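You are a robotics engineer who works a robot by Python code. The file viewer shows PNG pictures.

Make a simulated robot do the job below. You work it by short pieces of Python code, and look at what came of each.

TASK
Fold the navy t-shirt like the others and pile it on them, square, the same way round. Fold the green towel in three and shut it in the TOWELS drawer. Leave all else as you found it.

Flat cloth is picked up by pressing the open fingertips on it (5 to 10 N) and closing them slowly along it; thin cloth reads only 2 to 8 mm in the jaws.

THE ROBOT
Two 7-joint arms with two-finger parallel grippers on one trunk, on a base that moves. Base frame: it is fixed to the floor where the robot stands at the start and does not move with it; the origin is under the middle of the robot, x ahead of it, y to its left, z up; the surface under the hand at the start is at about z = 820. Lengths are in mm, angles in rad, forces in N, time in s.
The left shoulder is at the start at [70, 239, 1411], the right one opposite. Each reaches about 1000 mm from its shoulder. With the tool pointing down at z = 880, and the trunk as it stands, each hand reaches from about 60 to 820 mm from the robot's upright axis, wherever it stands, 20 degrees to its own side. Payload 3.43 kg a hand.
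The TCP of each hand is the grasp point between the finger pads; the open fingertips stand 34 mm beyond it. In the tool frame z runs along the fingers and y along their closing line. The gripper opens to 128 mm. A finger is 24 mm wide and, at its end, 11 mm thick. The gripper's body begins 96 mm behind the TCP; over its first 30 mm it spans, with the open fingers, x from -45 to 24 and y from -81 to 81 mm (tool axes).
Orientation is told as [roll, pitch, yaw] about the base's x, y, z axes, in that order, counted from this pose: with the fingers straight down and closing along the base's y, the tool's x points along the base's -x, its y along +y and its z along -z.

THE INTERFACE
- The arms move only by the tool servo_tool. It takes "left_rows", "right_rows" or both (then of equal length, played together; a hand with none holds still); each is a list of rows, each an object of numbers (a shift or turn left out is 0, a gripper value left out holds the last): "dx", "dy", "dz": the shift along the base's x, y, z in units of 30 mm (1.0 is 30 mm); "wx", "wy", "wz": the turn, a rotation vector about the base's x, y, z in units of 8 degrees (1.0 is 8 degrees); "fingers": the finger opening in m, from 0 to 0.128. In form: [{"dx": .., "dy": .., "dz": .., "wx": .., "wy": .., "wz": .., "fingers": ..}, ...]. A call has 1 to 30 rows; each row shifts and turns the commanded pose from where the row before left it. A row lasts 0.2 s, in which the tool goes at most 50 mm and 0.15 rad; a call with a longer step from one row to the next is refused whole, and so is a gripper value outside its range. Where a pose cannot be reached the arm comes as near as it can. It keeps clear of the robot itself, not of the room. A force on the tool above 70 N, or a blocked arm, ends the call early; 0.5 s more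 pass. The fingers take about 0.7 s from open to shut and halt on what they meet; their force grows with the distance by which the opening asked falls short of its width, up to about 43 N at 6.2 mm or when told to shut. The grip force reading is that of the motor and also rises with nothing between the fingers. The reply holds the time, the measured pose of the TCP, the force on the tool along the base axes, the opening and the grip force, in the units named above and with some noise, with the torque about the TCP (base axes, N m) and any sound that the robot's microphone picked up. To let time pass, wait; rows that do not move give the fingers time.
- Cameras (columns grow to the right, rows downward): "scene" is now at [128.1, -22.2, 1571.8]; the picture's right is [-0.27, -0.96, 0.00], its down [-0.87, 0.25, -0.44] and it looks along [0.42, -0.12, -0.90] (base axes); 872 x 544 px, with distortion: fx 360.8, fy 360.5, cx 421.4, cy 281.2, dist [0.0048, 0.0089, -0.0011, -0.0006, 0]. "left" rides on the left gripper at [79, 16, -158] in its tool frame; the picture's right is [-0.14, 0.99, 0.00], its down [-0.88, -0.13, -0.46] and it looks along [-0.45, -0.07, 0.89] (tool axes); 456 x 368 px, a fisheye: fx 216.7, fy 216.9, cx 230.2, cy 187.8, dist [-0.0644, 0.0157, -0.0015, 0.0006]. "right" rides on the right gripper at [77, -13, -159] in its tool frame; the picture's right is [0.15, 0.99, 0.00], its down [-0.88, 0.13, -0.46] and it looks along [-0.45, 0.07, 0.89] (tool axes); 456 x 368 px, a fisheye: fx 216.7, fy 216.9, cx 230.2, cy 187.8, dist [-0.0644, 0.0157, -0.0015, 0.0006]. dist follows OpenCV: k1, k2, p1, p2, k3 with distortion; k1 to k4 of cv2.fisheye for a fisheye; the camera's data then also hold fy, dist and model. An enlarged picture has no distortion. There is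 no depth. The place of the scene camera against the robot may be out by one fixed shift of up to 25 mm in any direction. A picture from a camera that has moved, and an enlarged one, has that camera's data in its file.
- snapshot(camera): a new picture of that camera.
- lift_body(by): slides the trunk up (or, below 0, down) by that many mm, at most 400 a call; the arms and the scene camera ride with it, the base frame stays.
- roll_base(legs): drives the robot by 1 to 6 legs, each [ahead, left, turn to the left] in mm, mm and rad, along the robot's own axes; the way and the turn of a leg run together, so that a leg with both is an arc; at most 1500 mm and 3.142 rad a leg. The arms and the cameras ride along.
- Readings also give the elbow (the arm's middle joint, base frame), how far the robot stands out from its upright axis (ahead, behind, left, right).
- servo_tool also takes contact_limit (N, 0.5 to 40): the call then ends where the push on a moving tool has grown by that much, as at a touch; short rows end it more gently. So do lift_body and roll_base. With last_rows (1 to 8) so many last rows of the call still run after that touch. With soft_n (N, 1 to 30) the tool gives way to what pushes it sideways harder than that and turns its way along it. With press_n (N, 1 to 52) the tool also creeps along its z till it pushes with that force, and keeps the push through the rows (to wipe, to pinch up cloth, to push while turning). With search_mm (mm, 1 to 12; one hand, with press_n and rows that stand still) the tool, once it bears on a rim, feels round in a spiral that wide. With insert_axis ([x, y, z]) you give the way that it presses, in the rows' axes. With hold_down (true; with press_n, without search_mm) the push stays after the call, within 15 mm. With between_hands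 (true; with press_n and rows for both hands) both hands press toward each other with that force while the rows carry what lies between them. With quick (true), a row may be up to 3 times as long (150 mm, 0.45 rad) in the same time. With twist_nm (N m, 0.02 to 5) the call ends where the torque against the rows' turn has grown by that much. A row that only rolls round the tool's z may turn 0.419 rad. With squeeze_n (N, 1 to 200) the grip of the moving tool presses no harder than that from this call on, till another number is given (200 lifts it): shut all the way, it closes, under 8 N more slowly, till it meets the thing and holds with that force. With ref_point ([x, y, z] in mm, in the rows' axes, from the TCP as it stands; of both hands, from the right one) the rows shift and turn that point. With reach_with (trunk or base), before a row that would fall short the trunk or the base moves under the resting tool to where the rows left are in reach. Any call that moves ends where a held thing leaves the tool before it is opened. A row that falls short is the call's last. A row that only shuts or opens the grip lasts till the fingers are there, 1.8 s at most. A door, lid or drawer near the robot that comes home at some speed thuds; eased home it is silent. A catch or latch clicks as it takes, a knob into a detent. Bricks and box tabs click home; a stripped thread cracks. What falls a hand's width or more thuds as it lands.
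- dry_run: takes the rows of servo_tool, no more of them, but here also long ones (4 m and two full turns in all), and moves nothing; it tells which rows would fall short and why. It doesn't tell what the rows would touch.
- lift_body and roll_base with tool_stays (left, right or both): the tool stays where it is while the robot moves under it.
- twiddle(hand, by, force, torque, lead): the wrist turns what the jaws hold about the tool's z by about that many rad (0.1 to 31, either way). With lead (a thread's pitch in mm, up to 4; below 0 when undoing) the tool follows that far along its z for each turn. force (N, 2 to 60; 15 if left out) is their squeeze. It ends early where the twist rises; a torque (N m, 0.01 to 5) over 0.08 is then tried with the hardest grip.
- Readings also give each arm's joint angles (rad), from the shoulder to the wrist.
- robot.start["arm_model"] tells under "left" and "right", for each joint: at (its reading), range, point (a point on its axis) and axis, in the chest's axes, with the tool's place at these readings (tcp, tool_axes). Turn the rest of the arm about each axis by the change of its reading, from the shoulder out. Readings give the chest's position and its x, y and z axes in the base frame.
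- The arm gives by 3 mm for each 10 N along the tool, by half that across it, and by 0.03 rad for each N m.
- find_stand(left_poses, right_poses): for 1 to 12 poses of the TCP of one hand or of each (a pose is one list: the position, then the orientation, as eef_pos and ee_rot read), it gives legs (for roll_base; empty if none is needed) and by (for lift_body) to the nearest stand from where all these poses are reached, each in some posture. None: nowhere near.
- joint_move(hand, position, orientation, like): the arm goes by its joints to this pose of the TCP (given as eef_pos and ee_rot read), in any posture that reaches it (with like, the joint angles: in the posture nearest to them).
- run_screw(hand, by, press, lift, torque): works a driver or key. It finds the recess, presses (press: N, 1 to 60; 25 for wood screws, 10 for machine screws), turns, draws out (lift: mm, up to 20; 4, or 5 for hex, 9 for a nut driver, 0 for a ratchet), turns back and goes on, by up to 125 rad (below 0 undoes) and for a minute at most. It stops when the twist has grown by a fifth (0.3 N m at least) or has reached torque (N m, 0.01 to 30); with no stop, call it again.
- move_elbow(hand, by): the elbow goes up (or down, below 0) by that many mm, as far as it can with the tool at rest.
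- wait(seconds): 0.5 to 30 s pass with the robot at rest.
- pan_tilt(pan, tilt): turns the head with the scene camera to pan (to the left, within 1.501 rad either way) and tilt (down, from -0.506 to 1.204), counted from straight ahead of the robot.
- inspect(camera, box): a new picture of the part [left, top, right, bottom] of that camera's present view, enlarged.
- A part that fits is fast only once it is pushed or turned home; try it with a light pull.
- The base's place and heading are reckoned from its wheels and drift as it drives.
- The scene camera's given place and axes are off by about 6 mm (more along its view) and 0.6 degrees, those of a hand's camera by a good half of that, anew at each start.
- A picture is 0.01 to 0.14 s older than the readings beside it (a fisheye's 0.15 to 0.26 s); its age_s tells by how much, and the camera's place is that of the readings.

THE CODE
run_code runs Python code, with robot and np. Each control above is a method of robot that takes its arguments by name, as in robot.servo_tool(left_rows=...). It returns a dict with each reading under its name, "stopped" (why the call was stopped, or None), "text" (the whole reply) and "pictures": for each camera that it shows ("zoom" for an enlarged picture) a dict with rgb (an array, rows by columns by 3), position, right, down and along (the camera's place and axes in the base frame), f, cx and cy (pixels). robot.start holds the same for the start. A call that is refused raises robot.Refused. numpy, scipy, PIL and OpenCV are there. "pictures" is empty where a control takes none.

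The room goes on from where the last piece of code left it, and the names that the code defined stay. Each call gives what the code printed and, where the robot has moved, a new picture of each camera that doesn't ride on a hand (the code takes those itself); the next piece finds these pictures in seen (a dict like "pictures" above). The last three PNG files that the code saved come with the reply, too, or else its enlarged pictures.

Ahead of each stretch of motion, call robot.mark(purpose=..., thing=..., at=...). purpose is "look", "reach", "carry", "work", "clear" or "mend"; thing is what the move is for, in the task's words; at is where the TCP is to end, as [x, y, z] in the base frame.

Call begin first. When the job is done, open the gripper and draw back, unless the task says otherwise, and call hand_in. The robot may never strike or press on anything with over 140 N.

Request:
begin()

```text
The code runs in /workdir/runs/start0.
clock: 0.0
left_eef_pos: [589.5, 99.4, 1012.2]
left_ee_rot: [0.0, 0.0, -0.002]
left_ft_force: [0.0, 0.0, 0.0]
left_torque: [0.0, 0.0, 0.0]
left_grip_width: 128.0
left_grasp_force: 0.1
left_joint angles: [1.084, 0.454, -1.3, 1.703, 1.141, -1.663, 1.169]
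left_elbow: [427.0, 398.9, 1232.0]
right_eef_pos: [408.6, -325.4, 957.6]
right_ee_rot: [0.0, 0.002, 0.0]
right_ft_force: [0.0, 0.0, 0.0]
right_torque: [0.0, 0.0, 0.0]
right_grip_width: 128.0
right_grasp_force: 0.1
right_joint angles: [0.379, 0.981, -0.764, 2.22, -2.187, 1.67, -2.192]
right_elbow: [187.0, -583.0, 1181.0]
trunk travel left (down, up): [-891.0, 49.0]
robot x, y, heading: [3.4, 4.5, -0.001]
stands out: [640.0, 300.0, 470.0, 670.0]
chest position: [5.0, -1.3, 1410.6]
chest axes: [[1.0, 0.0, -0.0035], [0.0, 1.0, 0.0009], [0.0035, -0.0009, 1.0]]
head pan, tilt: [-0.278, 1.117]
at 0 s; pictures: scene
```

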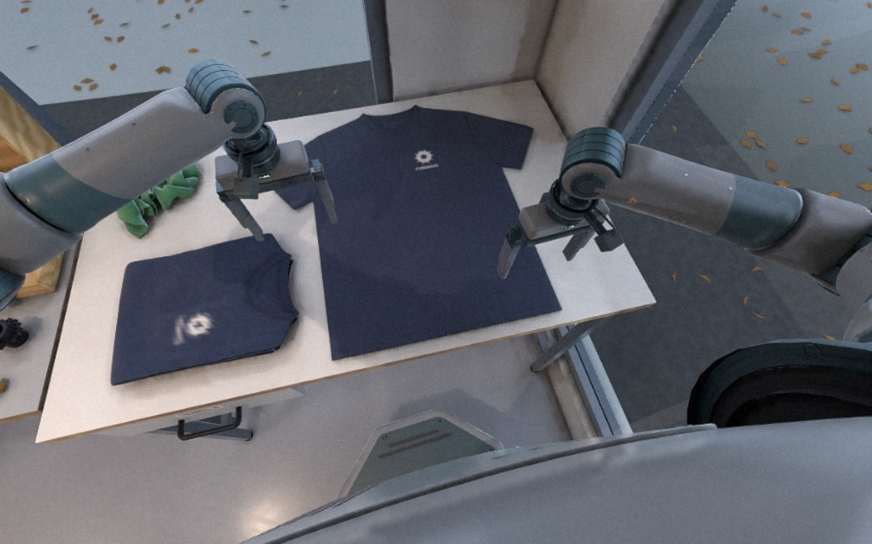

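```python
print(robot.start.keys())
print(robot.start['text'] if 'text' in robot.start else '')
from PIL import Image
import cv2
def save(name, rgb, s=1):
    im = Image.fromarray(np.asarray(rgb).astype(np.uint8))
    if s!=1: im = im.resize((int(im.width*s), int(im.height*s)), Image.LANCZOS)
    im.save(name)
p = robot.start['pictures']['scene']
print({k:(v if k!='rgb' else v.shape) for k,v in p.items()})
r=robot.inspect(camera='scene', box=[90,210,330,410])
r2=robot.inspect(camera='scene', box=[80,140,260,270])
r3=robot.inspect(camera='scene', box=[260,70,600,380])
print({k:(v if k!='rgb' else v.shape) for k,v in r['pictures']['zoom'].items()})
```

```text
dict_keys(['stopped', 'text', 'clock', 'left_eef_pos', 'left_ee_rot', 'left_ft_force', 'left_torque', 'left_grip_width', 'left_grasp_force', 'left_joint angles', 'left_elbow', 'right_eef_pos', 'right_ee_rot', 'right_ft_force', 'right_torque', 'right_grip_width', 'right_grasp_force', 'right_joint angles', 'right_elbow', 'trunk travel left (down, up)', 'robot x, y, heading', 'stands out', 'chest position', 'chest axes', 'head pan, tilt', 'pictures', 'arm_model'])
clock: 0.0
left_eef_pos: [589.5, 99.4, 1012.2]
left_ee_rot: [0.0, 0.0, -0.002]
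left_ft_force: [0.0, 0.0, 0.0]
left_torque: [0.0, 0.0, 0.0]
left_grip_width: 128.0
left_grasp_force: 0.1
left_joint angles: [1.084, 0.454, -1.3, 1.703, 1.141, -1.663, 1.169]
left_elbow: [427.0, 398.9, 1232.0]
right_eef_pos: [408.6, -325.4, 957.6]
right_ee_rot: [0.0, 0.002, 0.0]
right_ft_force: [0.0, 0.0, 0.0]
right_torque: [0.0, 0.0, 0.0]
right_grip_width: 128.0
right_grasp_force: 0.1
right_joint angles: [0.379, 0.981, -0.764, 2.22, -2.187, 1.67, -2.192]
right_elbow: [187.0, -583.0, 1181.0]
trunk travel left (down, up): [-891.0, 49.0]
robot x, y, heading: [3.4, 4.5, -0.001]
stands out: [640.0, 300.0, 470.0, 670.0]
chest position: [5.0, -1.3, 1410.6]
chest axes: [[1.0, 0.0, -0.0035], [0.0, 1.0, 0.0009], [0.0035, -0.0009, 1.0]]
head pan, tilt: [-0.278, 1.117]
{'position': array([ 128.1,  -22.2, 1571.8]), 'right': array([-2.746e-01, -9.615e-01,  1.000e-04]), 'down': array([-0.8658,  0.2472, -0.4351]), 'along': array([ 0.4184, -0.1196, -0.9004]), 'f': 360.8, 'cx': 421.4, 'cy': 281.2, 'fy': 360.5, 'dist': array([ 0.0048,  0.0089, -0.0011, -0.0006,  0.    ]), 'model': 'radial', 'age_s': 0.032, 'rgb': (544, 872, 3)}
{'position': array([ 128.1,  -22.2, 1571.8]), 'right': array([-2.746e-01, -9.615e-01,  1.000e-04]), 'down': array([-0.8658,  0.2472, -0.4351]), 'along': array([ 0.4184, -0.1196, -0.9004]), 'f': 983.1, 'cx': 1006.5, 'cy': 193.7, 'age_s': 0.032, 'rgb': (545, 872, 3)}
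at 0 s; pictures: 002_zoom.png, 003_zoom.png, 004_zoom.png
```

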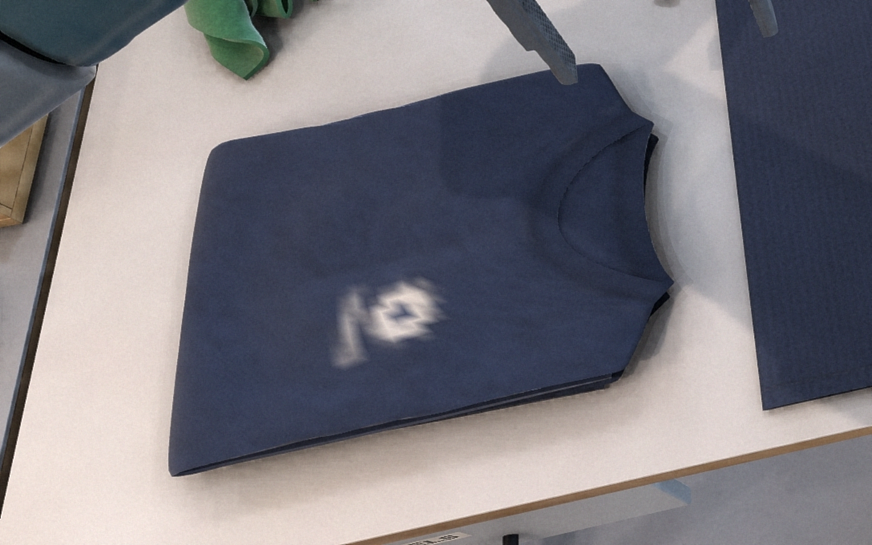

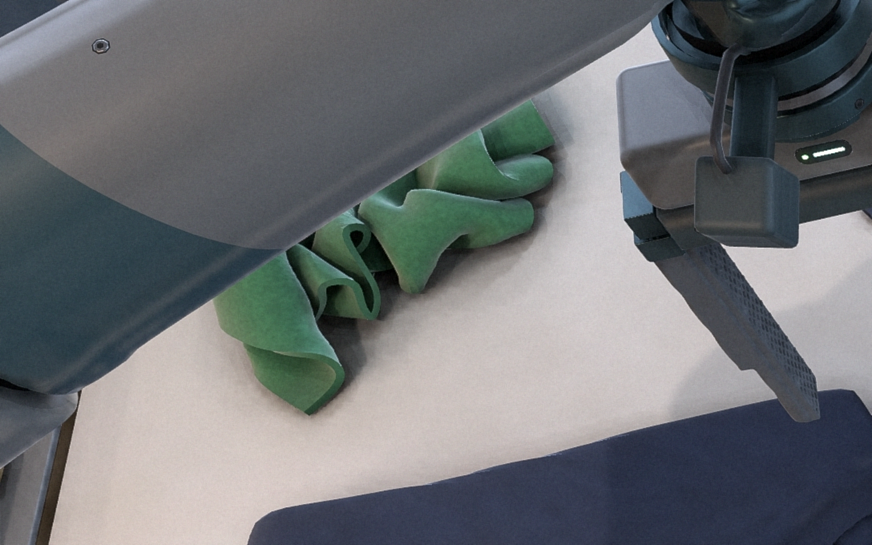

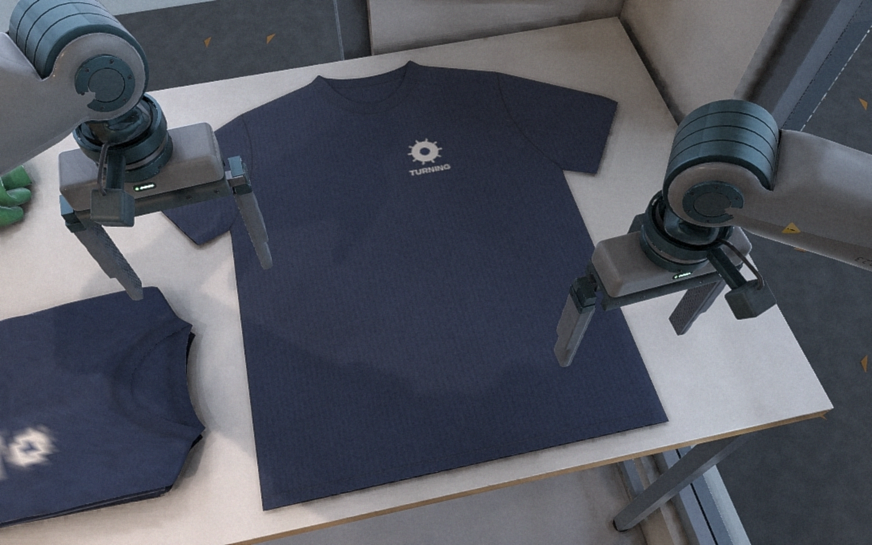

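```python
from PIL import ImageDraw
def project(p, P):
    P=np.asarray(P,float); sh=P.shape[:-1]; P=P.reshape(-1,3)
    d=P-np.asarray(p['position'])
    x=d@np.asarray(p['right']); y=d@np.asarray(p['down']); z=d@np.asarray(p['along'])
    bad=z<=1
    z=np.where(bad,1,z)
    a=x/z;b=y/z
    f=p['f'];fy=p.get('fy',f)
    m=p.get('model'); D=p.get('dist')
    if D is not None and m=='radial':
        k1,k2,p1,p2,k3=D; r2=a*a+b*b
        k=1+k1*r2+k2*r2**2+k3*r2**3
        a,b=a*k+2*p1*a*b+p2*(r2+2*a*a), b*k+p1*(r2+2*b*b)+2*p2*a*b
    elif D is not None:
        r=np.sqrt(a*a+b*b)+1e-9; th=np.arctan(r)
        td=th*(1+D[0]*th**2+D[1]*th**4+D[2]*th**6+D[3]*th**8)
        a,b=a*td/r,b*td/r
    uv=np.stack([a*f+p['cx'],b*fy+p['cy']],-1)
    uv[bad]=-1e4
    return uv.reshape(sh+(2,))
def ray(p,u,v):
    f=p['f'];fy=p.get('fy',f); m=p.get('model'); D=p.get('dist')
    K=np.array([[f,0,p['cx']],[0,fy,p['cy']],[0,0,1.]])
    pt=np.array([[[u,v]]],float)
    if D is not None and m=='radial': a,b=cv2.undistortPoints(pt,K,np.array(D,float))[0,0]
    elif D is not None: a,b=cv2.fisheye.undistortPoints(pt,K,np.array(D,float)[:4])[0,0]
    else: a,b=(u-p['cx'])/f,(v-p['cy'])/fy
    d=a*np.asarray(p['right'])+b*np.asarray(p['down'])+np.asarray(p['along'])
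    return np.asarray(p['position'],float), d/np.linalg.norm(d)
def hit(p,u,v,z=820):
    o,d=ray(p,u,v); return o+d*(z-o[2])/d[2]
def tri(*obs):
    A=np.zeros((3,3));b=np.zeros(3);R=[]
    for p,u,v in obs:
        o,d=ray(p,u,v); M=np.eye(3)-np.outer(d,d);A+=M;b+=M@o;R.append((o,M))
    X=np.linalg.solve(A,b)
    return X,[round(float(np.linalg.norm(M@(X-o))),1) for o,M in R]
def topview(p,name,xr=(200,1100),yr=(-650,750),z=820,s=1.0,grid=100,gain=1.0,gamma=1.0):
    xs=np.arange(xr[1],xr[0],-1/s); ys=np.arange(yr[1],yr[0],-1/s)
    X,Y=np.meshgrid(xs,ys,indexing='ij')
    uv=project(p,np.stack([X,Y,np.full_like(X,z)],-1)).astype(np.float32)
    im=cv2.remap(np.ascontiguousarray(p['rgb']).astype(np.uint8),uv[...,0],uv[...,1],cv2.INTER_CUBIC)
    im=(np.clip(im/255.*gain,0,1)**gamma*255).astype(np.uint8)
    I=Image.fromarray(im);d=ImageDraw.Draw(I,'RGBA')
    if grid:
        for x in range(int(np.ceil(xr[0]/grid))*grid,xr[1]+1,grid):
            d.line([(0,(xr[1]-x)*s),(I.width,(xr[1]-x)*s)],fill=(255,255,0,70)); d.text((2,(xr[1]-x)*s),str(x),fill=(255,0,0))
        for y in range(int(np.ceil(yr[0]/grid))*grid,yr[1]+1,grid):
            d.line([((yr[1]-y)*s,0),((yr[1]-y)*s,I.height)],fill=(255,255,0,70)); d.text(((yr[1]-y)*s+2,2),str(y),fill=(255,0,0))
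    I.save(name); return im
S0=robot.snapshot(camera='scene')['pictures']['scene']
topview(S0,'top.png')
L0=robot.snapshot(camera='left')['pictures']['left']; R0=robot.snapshot(camera='right')['pictures']['right']
save('l.png',L0['rgb'],2); save('r.png',R0['rgb'],2)
print({k:(v if k!='rgb' else v.shape) for k,v in L0.items()})
print(robot.start['arm_model'])
```

```text
{'position': array([ 510.1,  116.8, 1170.5]), 'right': array([ 1.456e-01,  9.894e-01, -5.000e-04]), 'down': array([ 0.8811, -0.1294,  0.4547]), 'along': array([ 0.4498, -0.0667, -0.8907]), 'f': 216.7, 'cx': 230.2, 'cy': 187.8, 'fy': 216.9, 'dist': array([-0.0644,  0.0157, -0.0015,  0.0006]), 'model': 'fisheye', 'age_s': 0.245, 'rgb': (368, 456, 3)}
{'left': {'at': [1.08437, 0.45309, -1.30044, 1.70396, 1.14214, -1.66382, 1.1685], 'range': [[-1.15192, 2.96706], [-0.40143, 2.56563], [-2.56563, 2.56563], [0.03491, 2.51327], [-2.86234, 2.86234], [-2.00713, 2.00713], [-3.00197, 3.00197]], 'point': [[65.0, 164.6, 0.4], [65.0, 240.7, 0.4], [167.4, 297.0, -53.3], [422.4, 399.8, -177.3], [492.1, 311.5, -180.2], [580.8, 101.6, -158.1], [581.1, 101.5, -213.1]], 'axis': [[0.0, -1.0, 0.0009], [0.4643, 0.0008, 0.8857], [-0.7963, -0.4373, 0.4179], [-0.3439, -0.241, -0.9076], [-0.3875, 0.9168, -0.0967], [-0.9209, -0.3898, -0.0055], [-0.0066, 0.0014, 1.0]], 'slides': [False, False, False, False, False, False, False], 'tcp': [582.3, 101.3, -394.1], 'tool_axes': [[-1.0, 0.0018, -0.0066], [0.0018, 1.0, -0.0014], [0.0066, -0.0014, -1.0]]}, 'right': {'at': [0.37909, 0.98053, -0.76428, 2.22041, -2.1869, 1.67028, -2.19231], 'range': [[-1.15192, 2.96706], [-0.40143, 2.56563], [-2.56563, 2.56563], [0.03491, 2.51327], [-2.86234, 2.86234], [-2.00713, 2.00713], [-3.00197, 3.00197]], 'point': [[65.0, -162.0, 0.7], [65.0, -238.1, 0.8],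 [91.7, -345.0, -65.4], [182.9, -581.7, -228.7], [268.1, -508.5, -236.4], [400.5, -323.3, -213.2], [400.8, -323.4, -268.2]], 'axis': [[0.0, -1.0, 0.0009], [-0.9277, -0.0003, -0.3733], [0.2078, -0.8313, -0.5156], [0.4182, -0.401, 0.8151], [0.5785, 0.8093, 0.1014], [-0.8132, 0.582, -0.0055], [0.0057, -0.0014, -1.0]], 'slides': [False, False, False, False, False, False, False], 'tcp': [401.8, -323.6, -449.2], 'tool_axes': [[-1.0, -0.0004, -0.0057], [-0.0004, 1.0, -0.0014], [0.0057, -0.0014, -1.0]]}}
at 0 s; pictures: top.png, l.png, r.png
```

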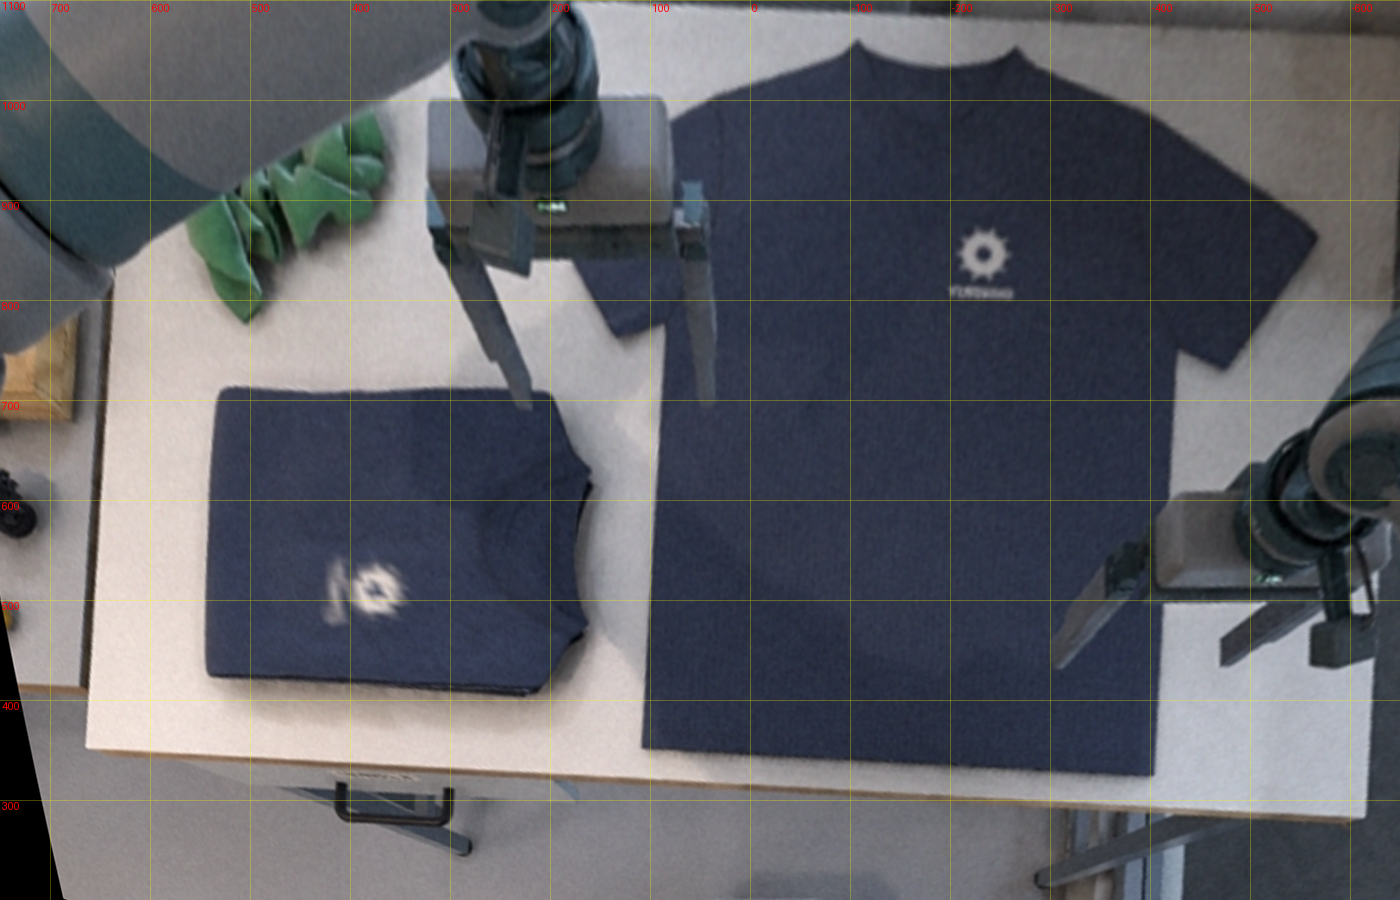

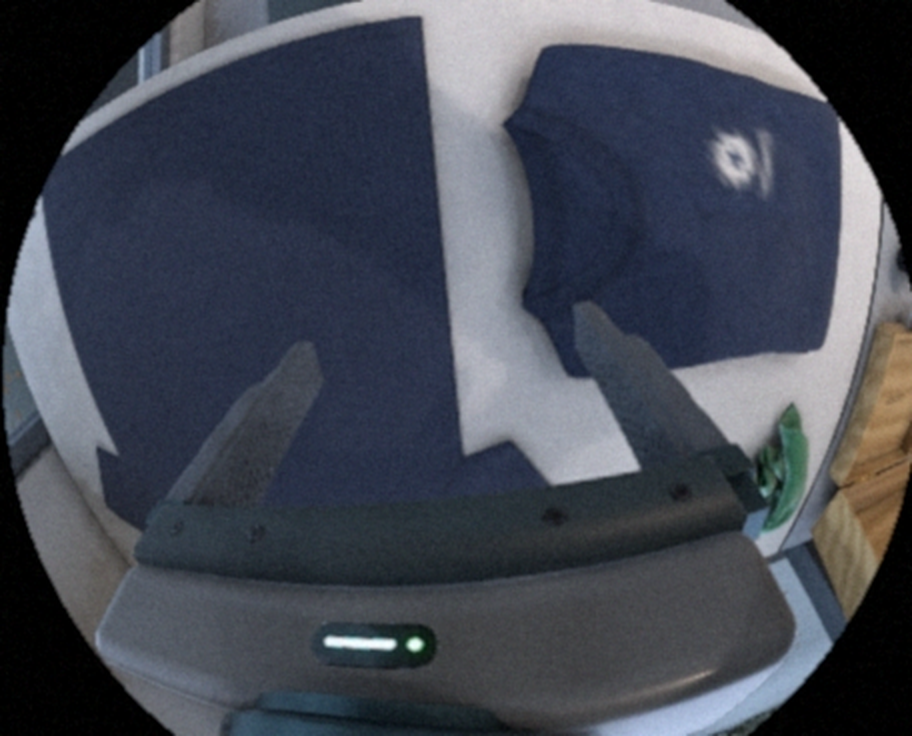

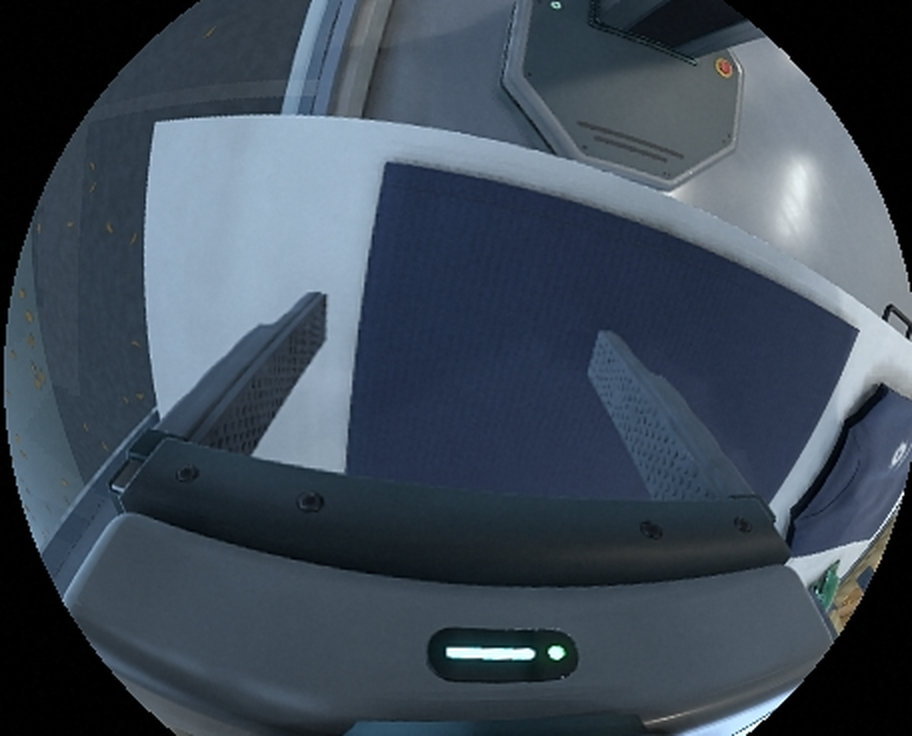

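```python
Za=robot.inspect(camera='right', box=[376,170,456,300])['pictures']['zoom']
Zb=robot.inspect(camera='scene', box=[230,290,320,375])['pictures']['zoom']
Zc=robot.inspect(camera='scene', box=[100,345,260,445])['pictures']['zoom']
for n,z in zip('abc',(Za,Zb,Zc)):
    save(n+'.png',(np.clip(z['rgb']/255.*1.3,0,1)**0.7*255))
```

```text
at 0 s; pictures: a.png, b.png, c.png
```

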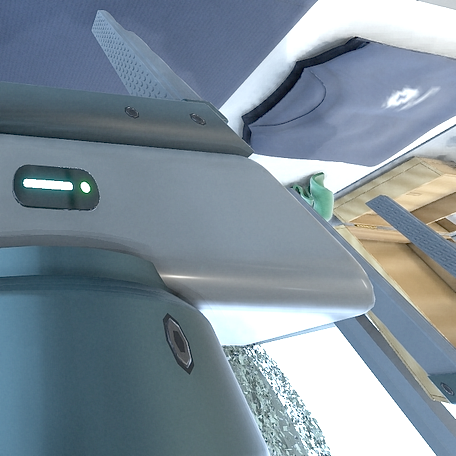

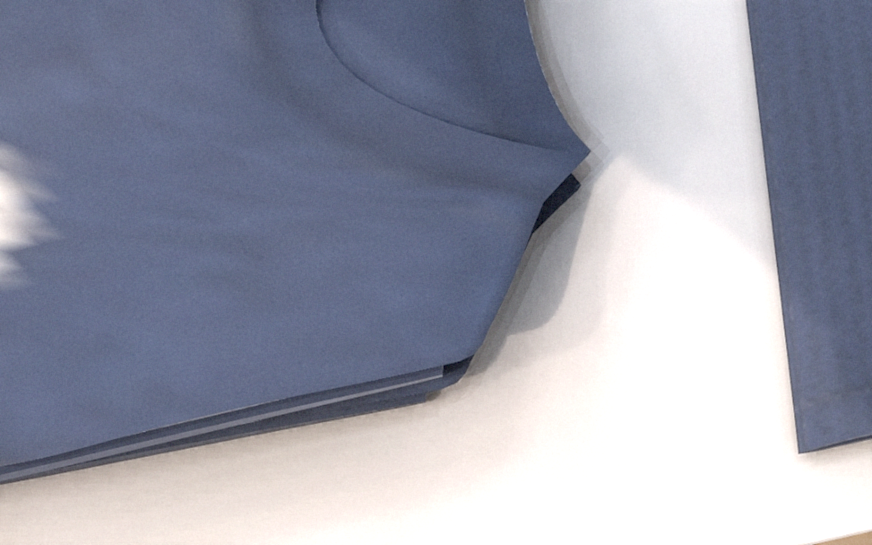

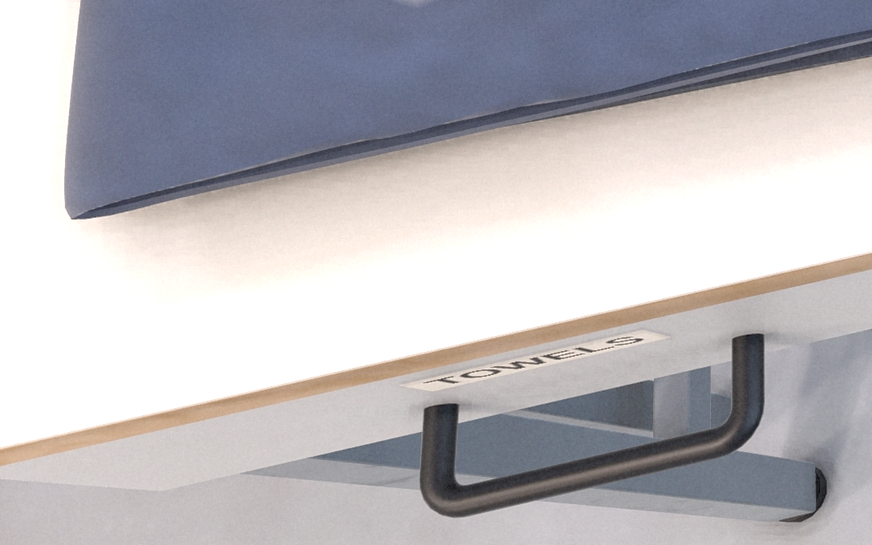

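```python
Za=robot.inspect(camera='scene', box=[340,90,450,160])['pictures']['zoom']
Zb=robot.inspect(camera='scene', box=[310,320,400,376])['pictures']['zoom']
Zc=robot.inspect(camera='right', box=[150,0,400,200])['pictures']['zoom']
for n,z in zip('abc',(Za,Zb,Zc)):
    save(n+'.png',(np.clip(z['rgb']/255.*1.3,0,1)**0.7*255), 2 if n=='c' else 1)
```

```text
at 0 s; pictures: a.png, b.png, c.png
```

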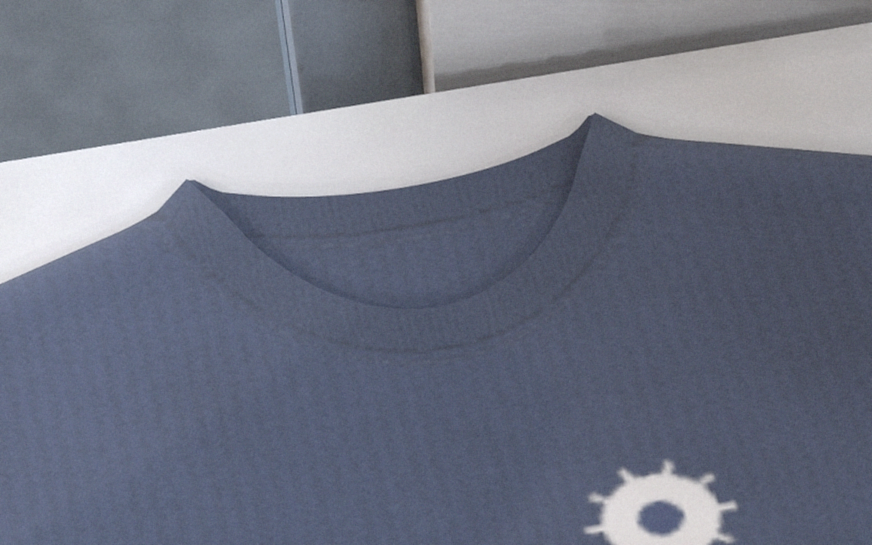

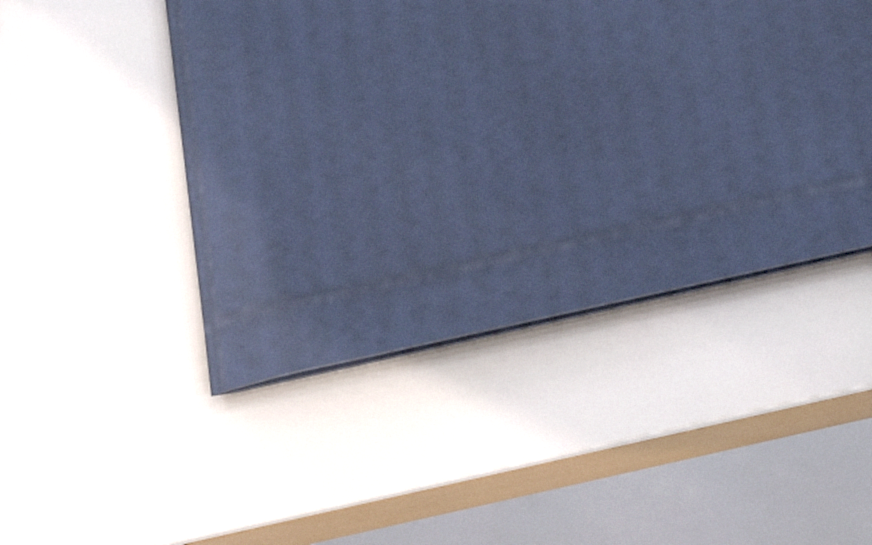

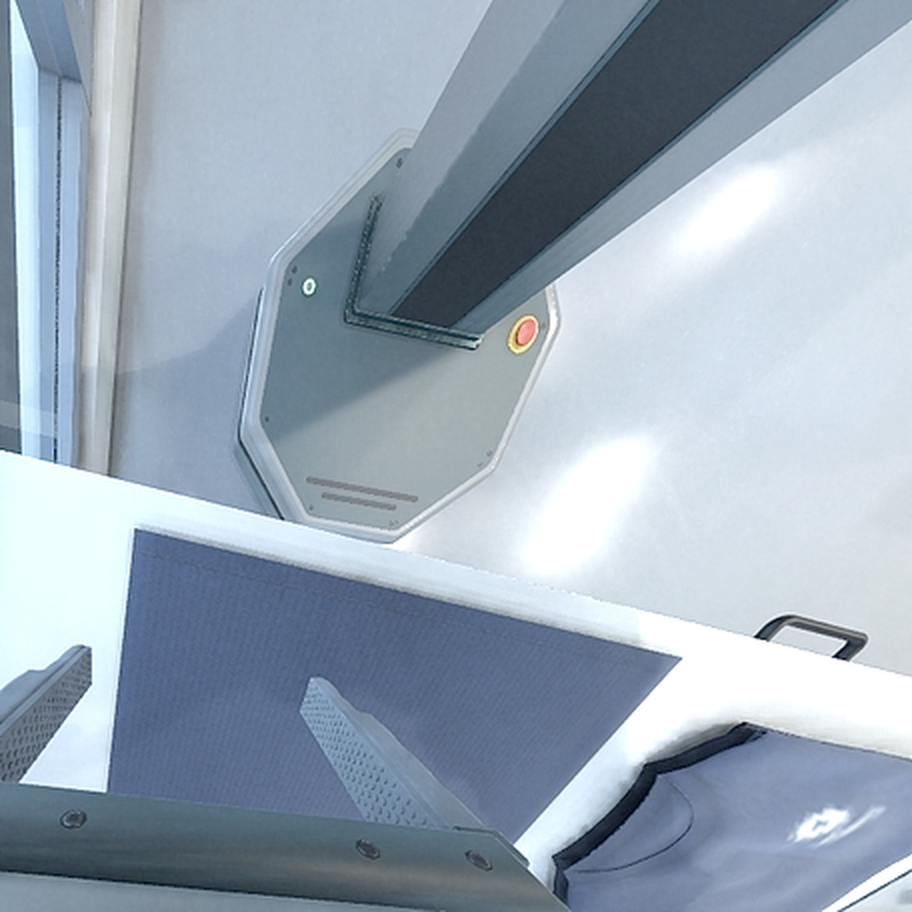

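```python
np.set_printoptions(precision=1,suppress=True)
topview(L0,'a.png',xr=(250,900),yr=(-450,700),gain=1.2,gamma=0.8)
topview(R0,'b.png',xr=(250,900),yr=(-650,500),gain=1.2,gamma=0.8)
print('hemL',tri((S0,333,360),(L0,210.5,8.3),(R0,429,165.3)), tri((L0,210.5,8.3),(R0,429,165.3)))
print('hemR',tri((S0,562,310.5),(R0,193,81)))
print('armpit',tri((S0,313.5,202),(L0,232,228)))
print('collar near',tri((S0,298.5,314),(L0,252,62)))
print('collar far',tri((S0,293,255.5),(L0,261.5,151)))
# column
for uv in [(358,312),(478,333),(385,541),(300,522),(240,440)]:
    print([hit(Zc,uv[0]/2,uv[1]/2,z) for z in (100,200,250)])
for z in (900,):
    print(hit(Zc,665/2,0,600))
```

```text
hemL (array([357.8, 107.4, 820.7]), [5.9, 4.3, 4.4]) (array([361.4, 107.2, 824.3]), [2.4, 2.4])
hemR (array([ 323.6, -392.7,  831.7]), [6.6, 6.6])
armpit (array([771.2,  82.3, 825.4]), [2.6, 2.6])
collar near (array([472.4, 158.4, 825. ]), [2.2, 2.2])
collar far (array([623.2, 152.9, 826.5]), [0.1, 0.1])
[array([-152.1,  -68.2,  100. ]), array([-104.5,  -94.9,  200. ]), array([ -80.8, -108.2,  250. ])]
[array([-160.,  201.,  100.]), array([-111.7,  147.9,  200. ]), array([-87.6, 121.3, 250. ])]
[array([251.7, 161.2, 100. ]), array([259.6, 112. , 200. ]), array([263.5,  87.4, 250. ])]
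[array([242.2, -80.3, 100. ]), array([ 250.9, -105.7,  200. ]), array([ 255.3, -118.5,  250. ])]
[array([  96.4, -273. ,  100. ]), array([ 119.5, -279.5,  200. ]), array([ 131. , -282.8,  250. ])]
[-125.5  -13.6  600. ]
at 0 s; pictures: a.png, b.png
```

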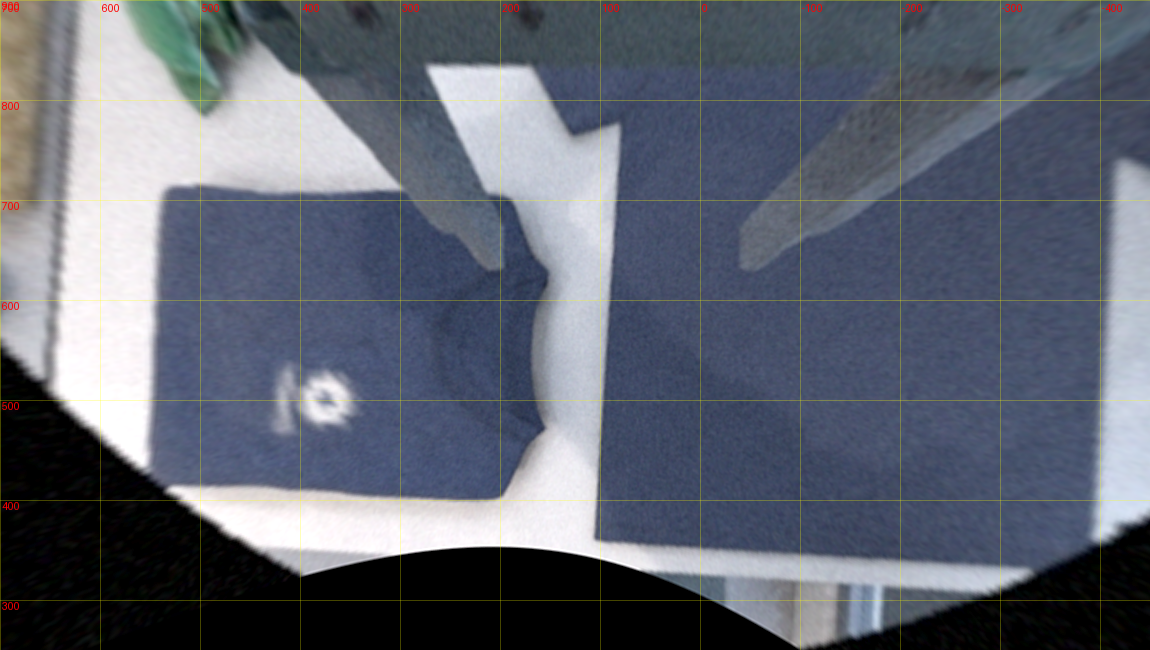

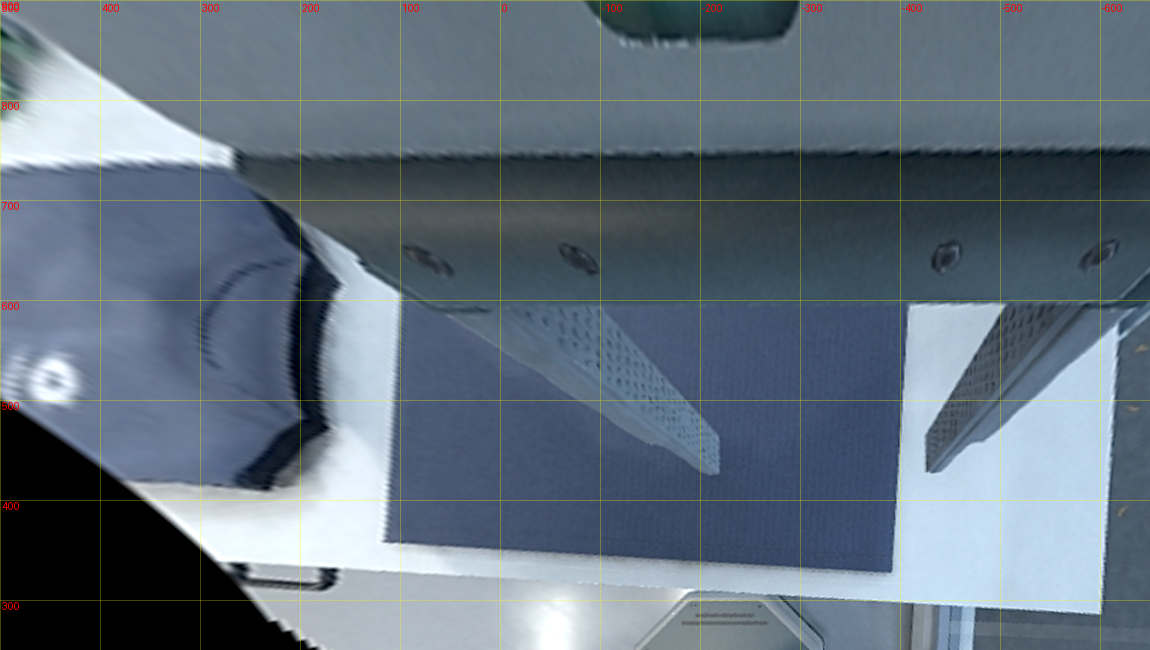

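```python
print('logo',tri((S0,200,324.3),(L0,367.3,79.5),(R0,448.3,228.5)))
topview(S0,'a.png',xr=(-200,1400),yr=(-1300,1000),z=0,s=0.6,gain=1.5,gamma=0.8)
topview(R0,'b.png',xr=(-900,700),yr=(-1300,1000),z=0,s=0.6,gain=1.3,gamma=0.8)
Zd=robot.inspect(camera='scene', box=[480,0,872,440])['pictures']['zoom']
save('c.png',(np.clip(Zd['rgb']/255.*1.3,0,1)**0.7*255),1.5)
```

```text
logo (array([499.6, 353.5, 852.5]), [6.4, 3.6, 5.0])
at 0 s; pictures: a.png, b.png, c.png
```

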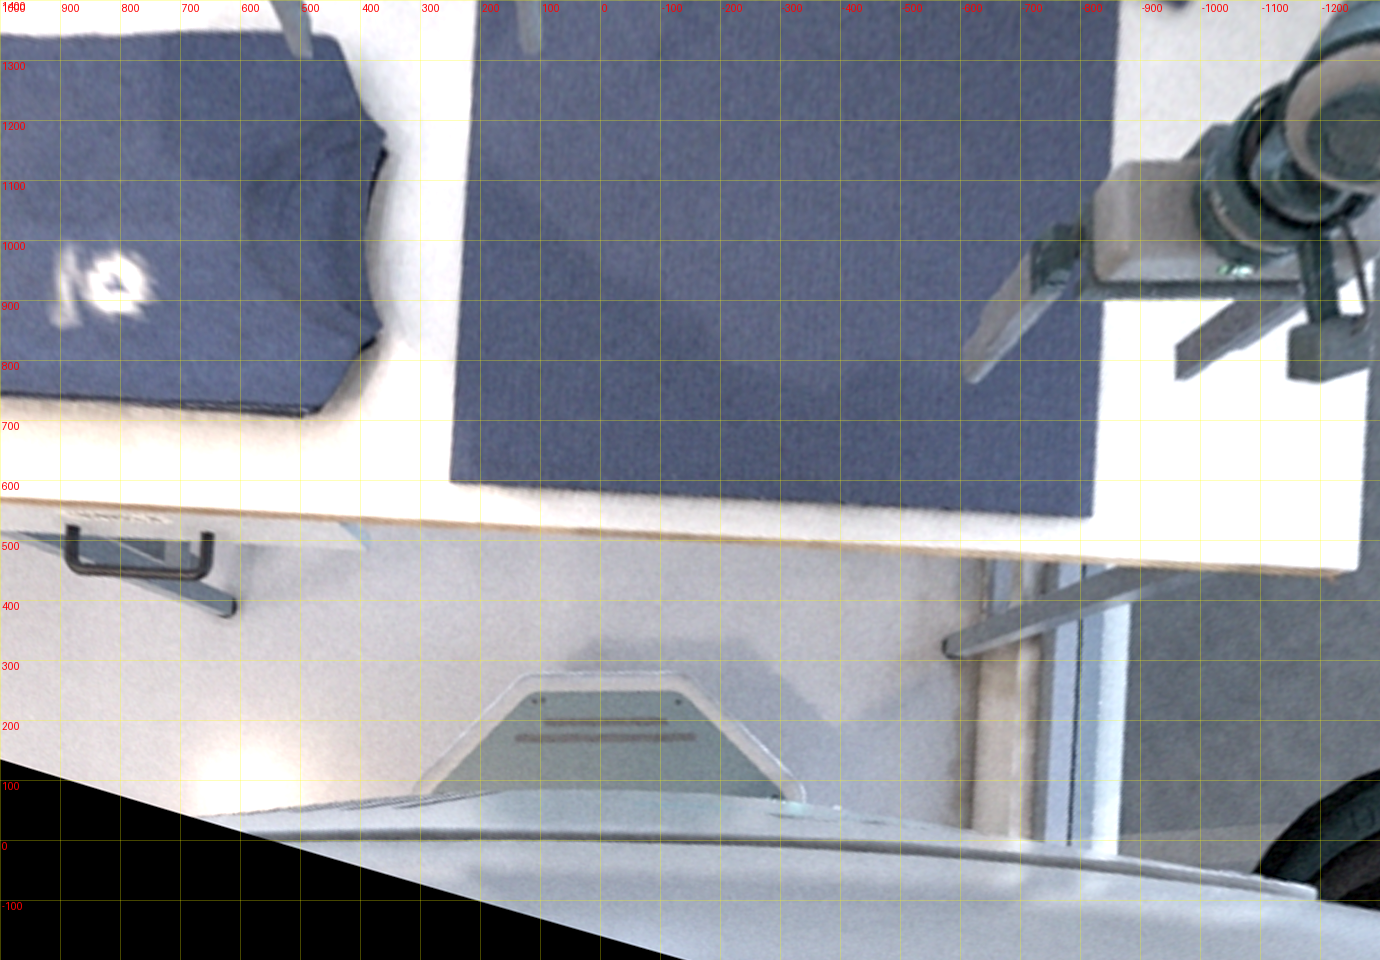

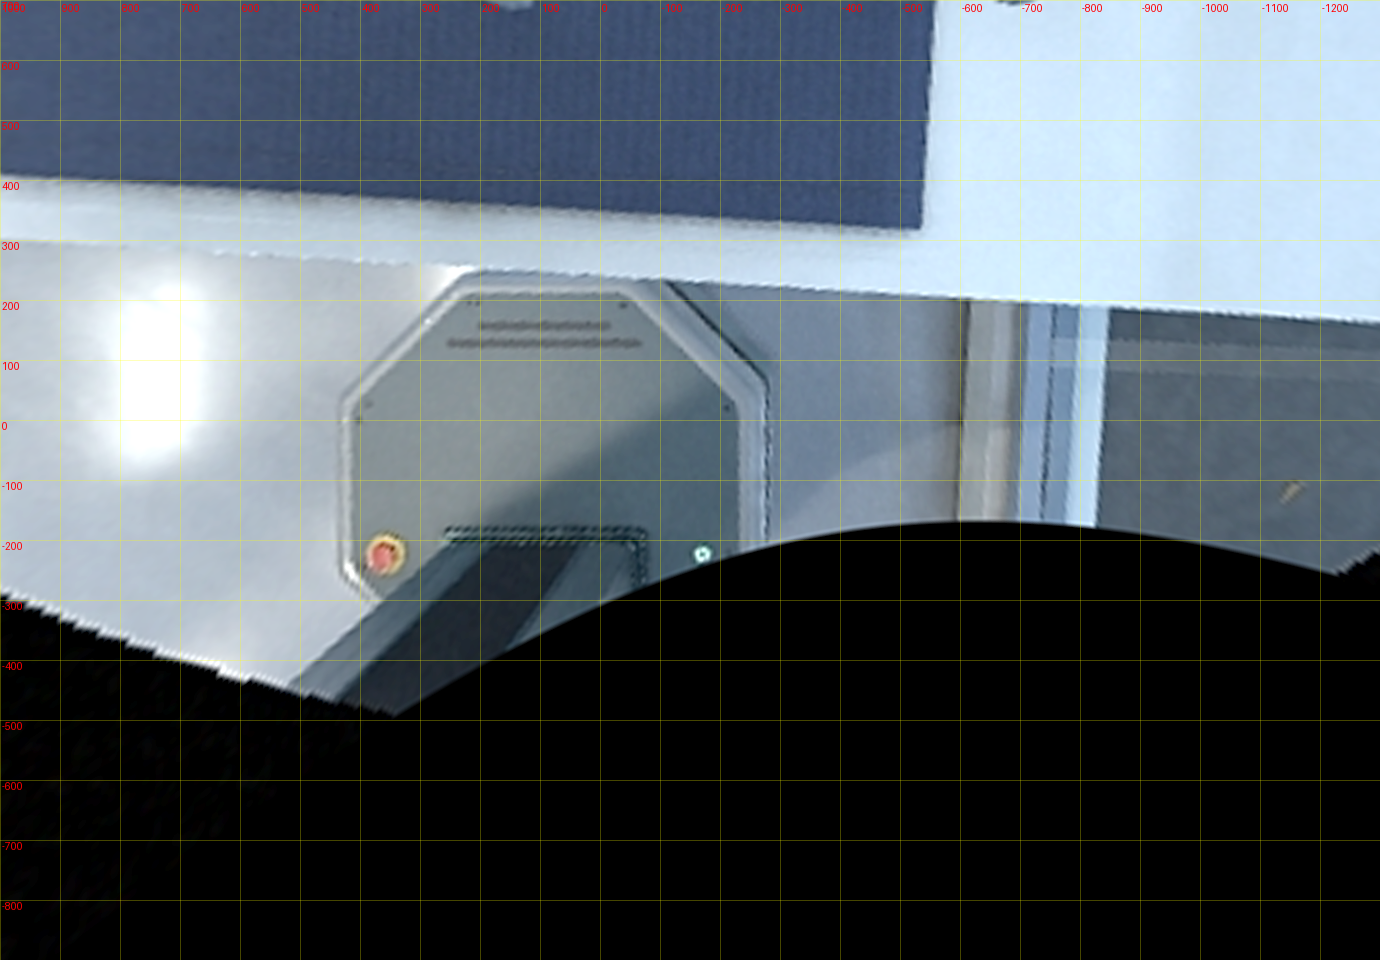

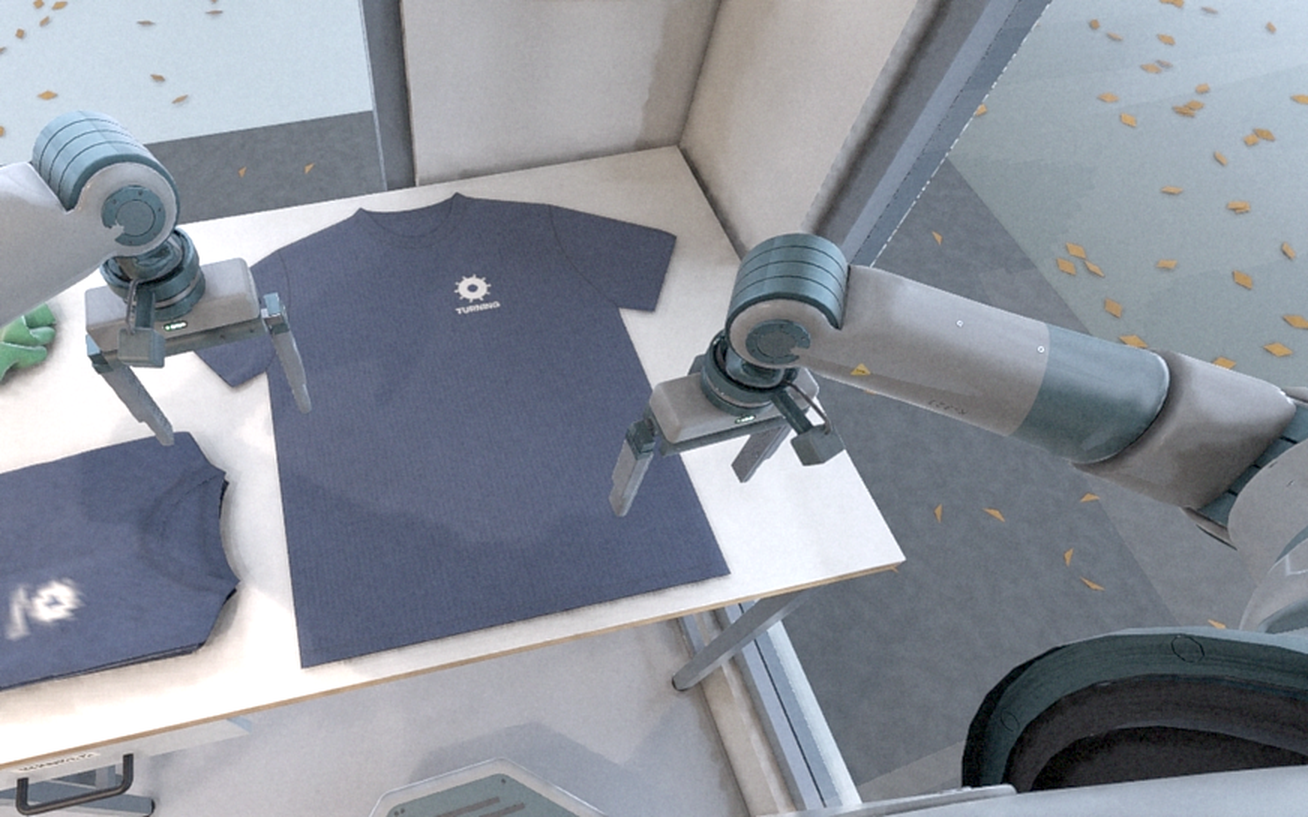

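```python
import time
from scipy.spatial.transform import Rotation as Rot
AM=robot.start['arm_model']
R0tool=np.array([[-1,0,0],[0,1,0],[0,0,-1.]])
def rpy2R(rpy): return Rot.from_euler('xyz',rpy).as_matrix()@R0tool
def R2rpy(R): return Rot.from_matrix(R@R0tool.T).as_euler('xyz')
def fk(hand,q):
    m=AM[hand]; R=np.eye(3); t=np.zeros(3); pts=[];axs=[]
    for i in range(7):
        a=np.array(m['axis'][i]);a/=np.linalg.norm(a);p=np.array(m['point'][i])
        pts.append(R@p+t);axs.append(R@a)
        Ri=Rot.from_rotvec(a*(q[i]-m['at'][i])).as_matrix()
        t=R@(p-Ri@p)+t; R=R@Ri
    return R@np.array(m['tcp'])+t, R@np.array(m['tool_axes']).T, np.array(pts), np.array(axs)
for h in ('left','right'):
    P,R,pts,axs=fk(h,AM[h]['at'])
    print(h,np.linalg.norm(pts[3]-pts[1]),np.linalg.norm(pts[5]-pts[3]),np.linalg.norm(P-pts[5]))
topview(S0,'a.png',xr=(370,740),yr=(120,580),z=845,s=2.5,grid=50,gain=1.3,gamma=0.7)
topview(L0,'b.png',xr=(370,740),yr=(120,580),z=845,s=2.5,grid=50,gain=1.3,gamma=0.7)
Z3=r3['pictures']['zoom']
topview(Z3,'c.png',xr=(280,1140),yr=(-700,250),z=822,s=1.3,grid=50,gain=1.3,gamma=0.7)
```

```text
left 429.67995066095415 338.2047308953558 236.0049575750476
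right 429.68781690897407 338.17239686290185 236.00377115631014
at 0 s; pictures: a.png, b.png, c.png
```

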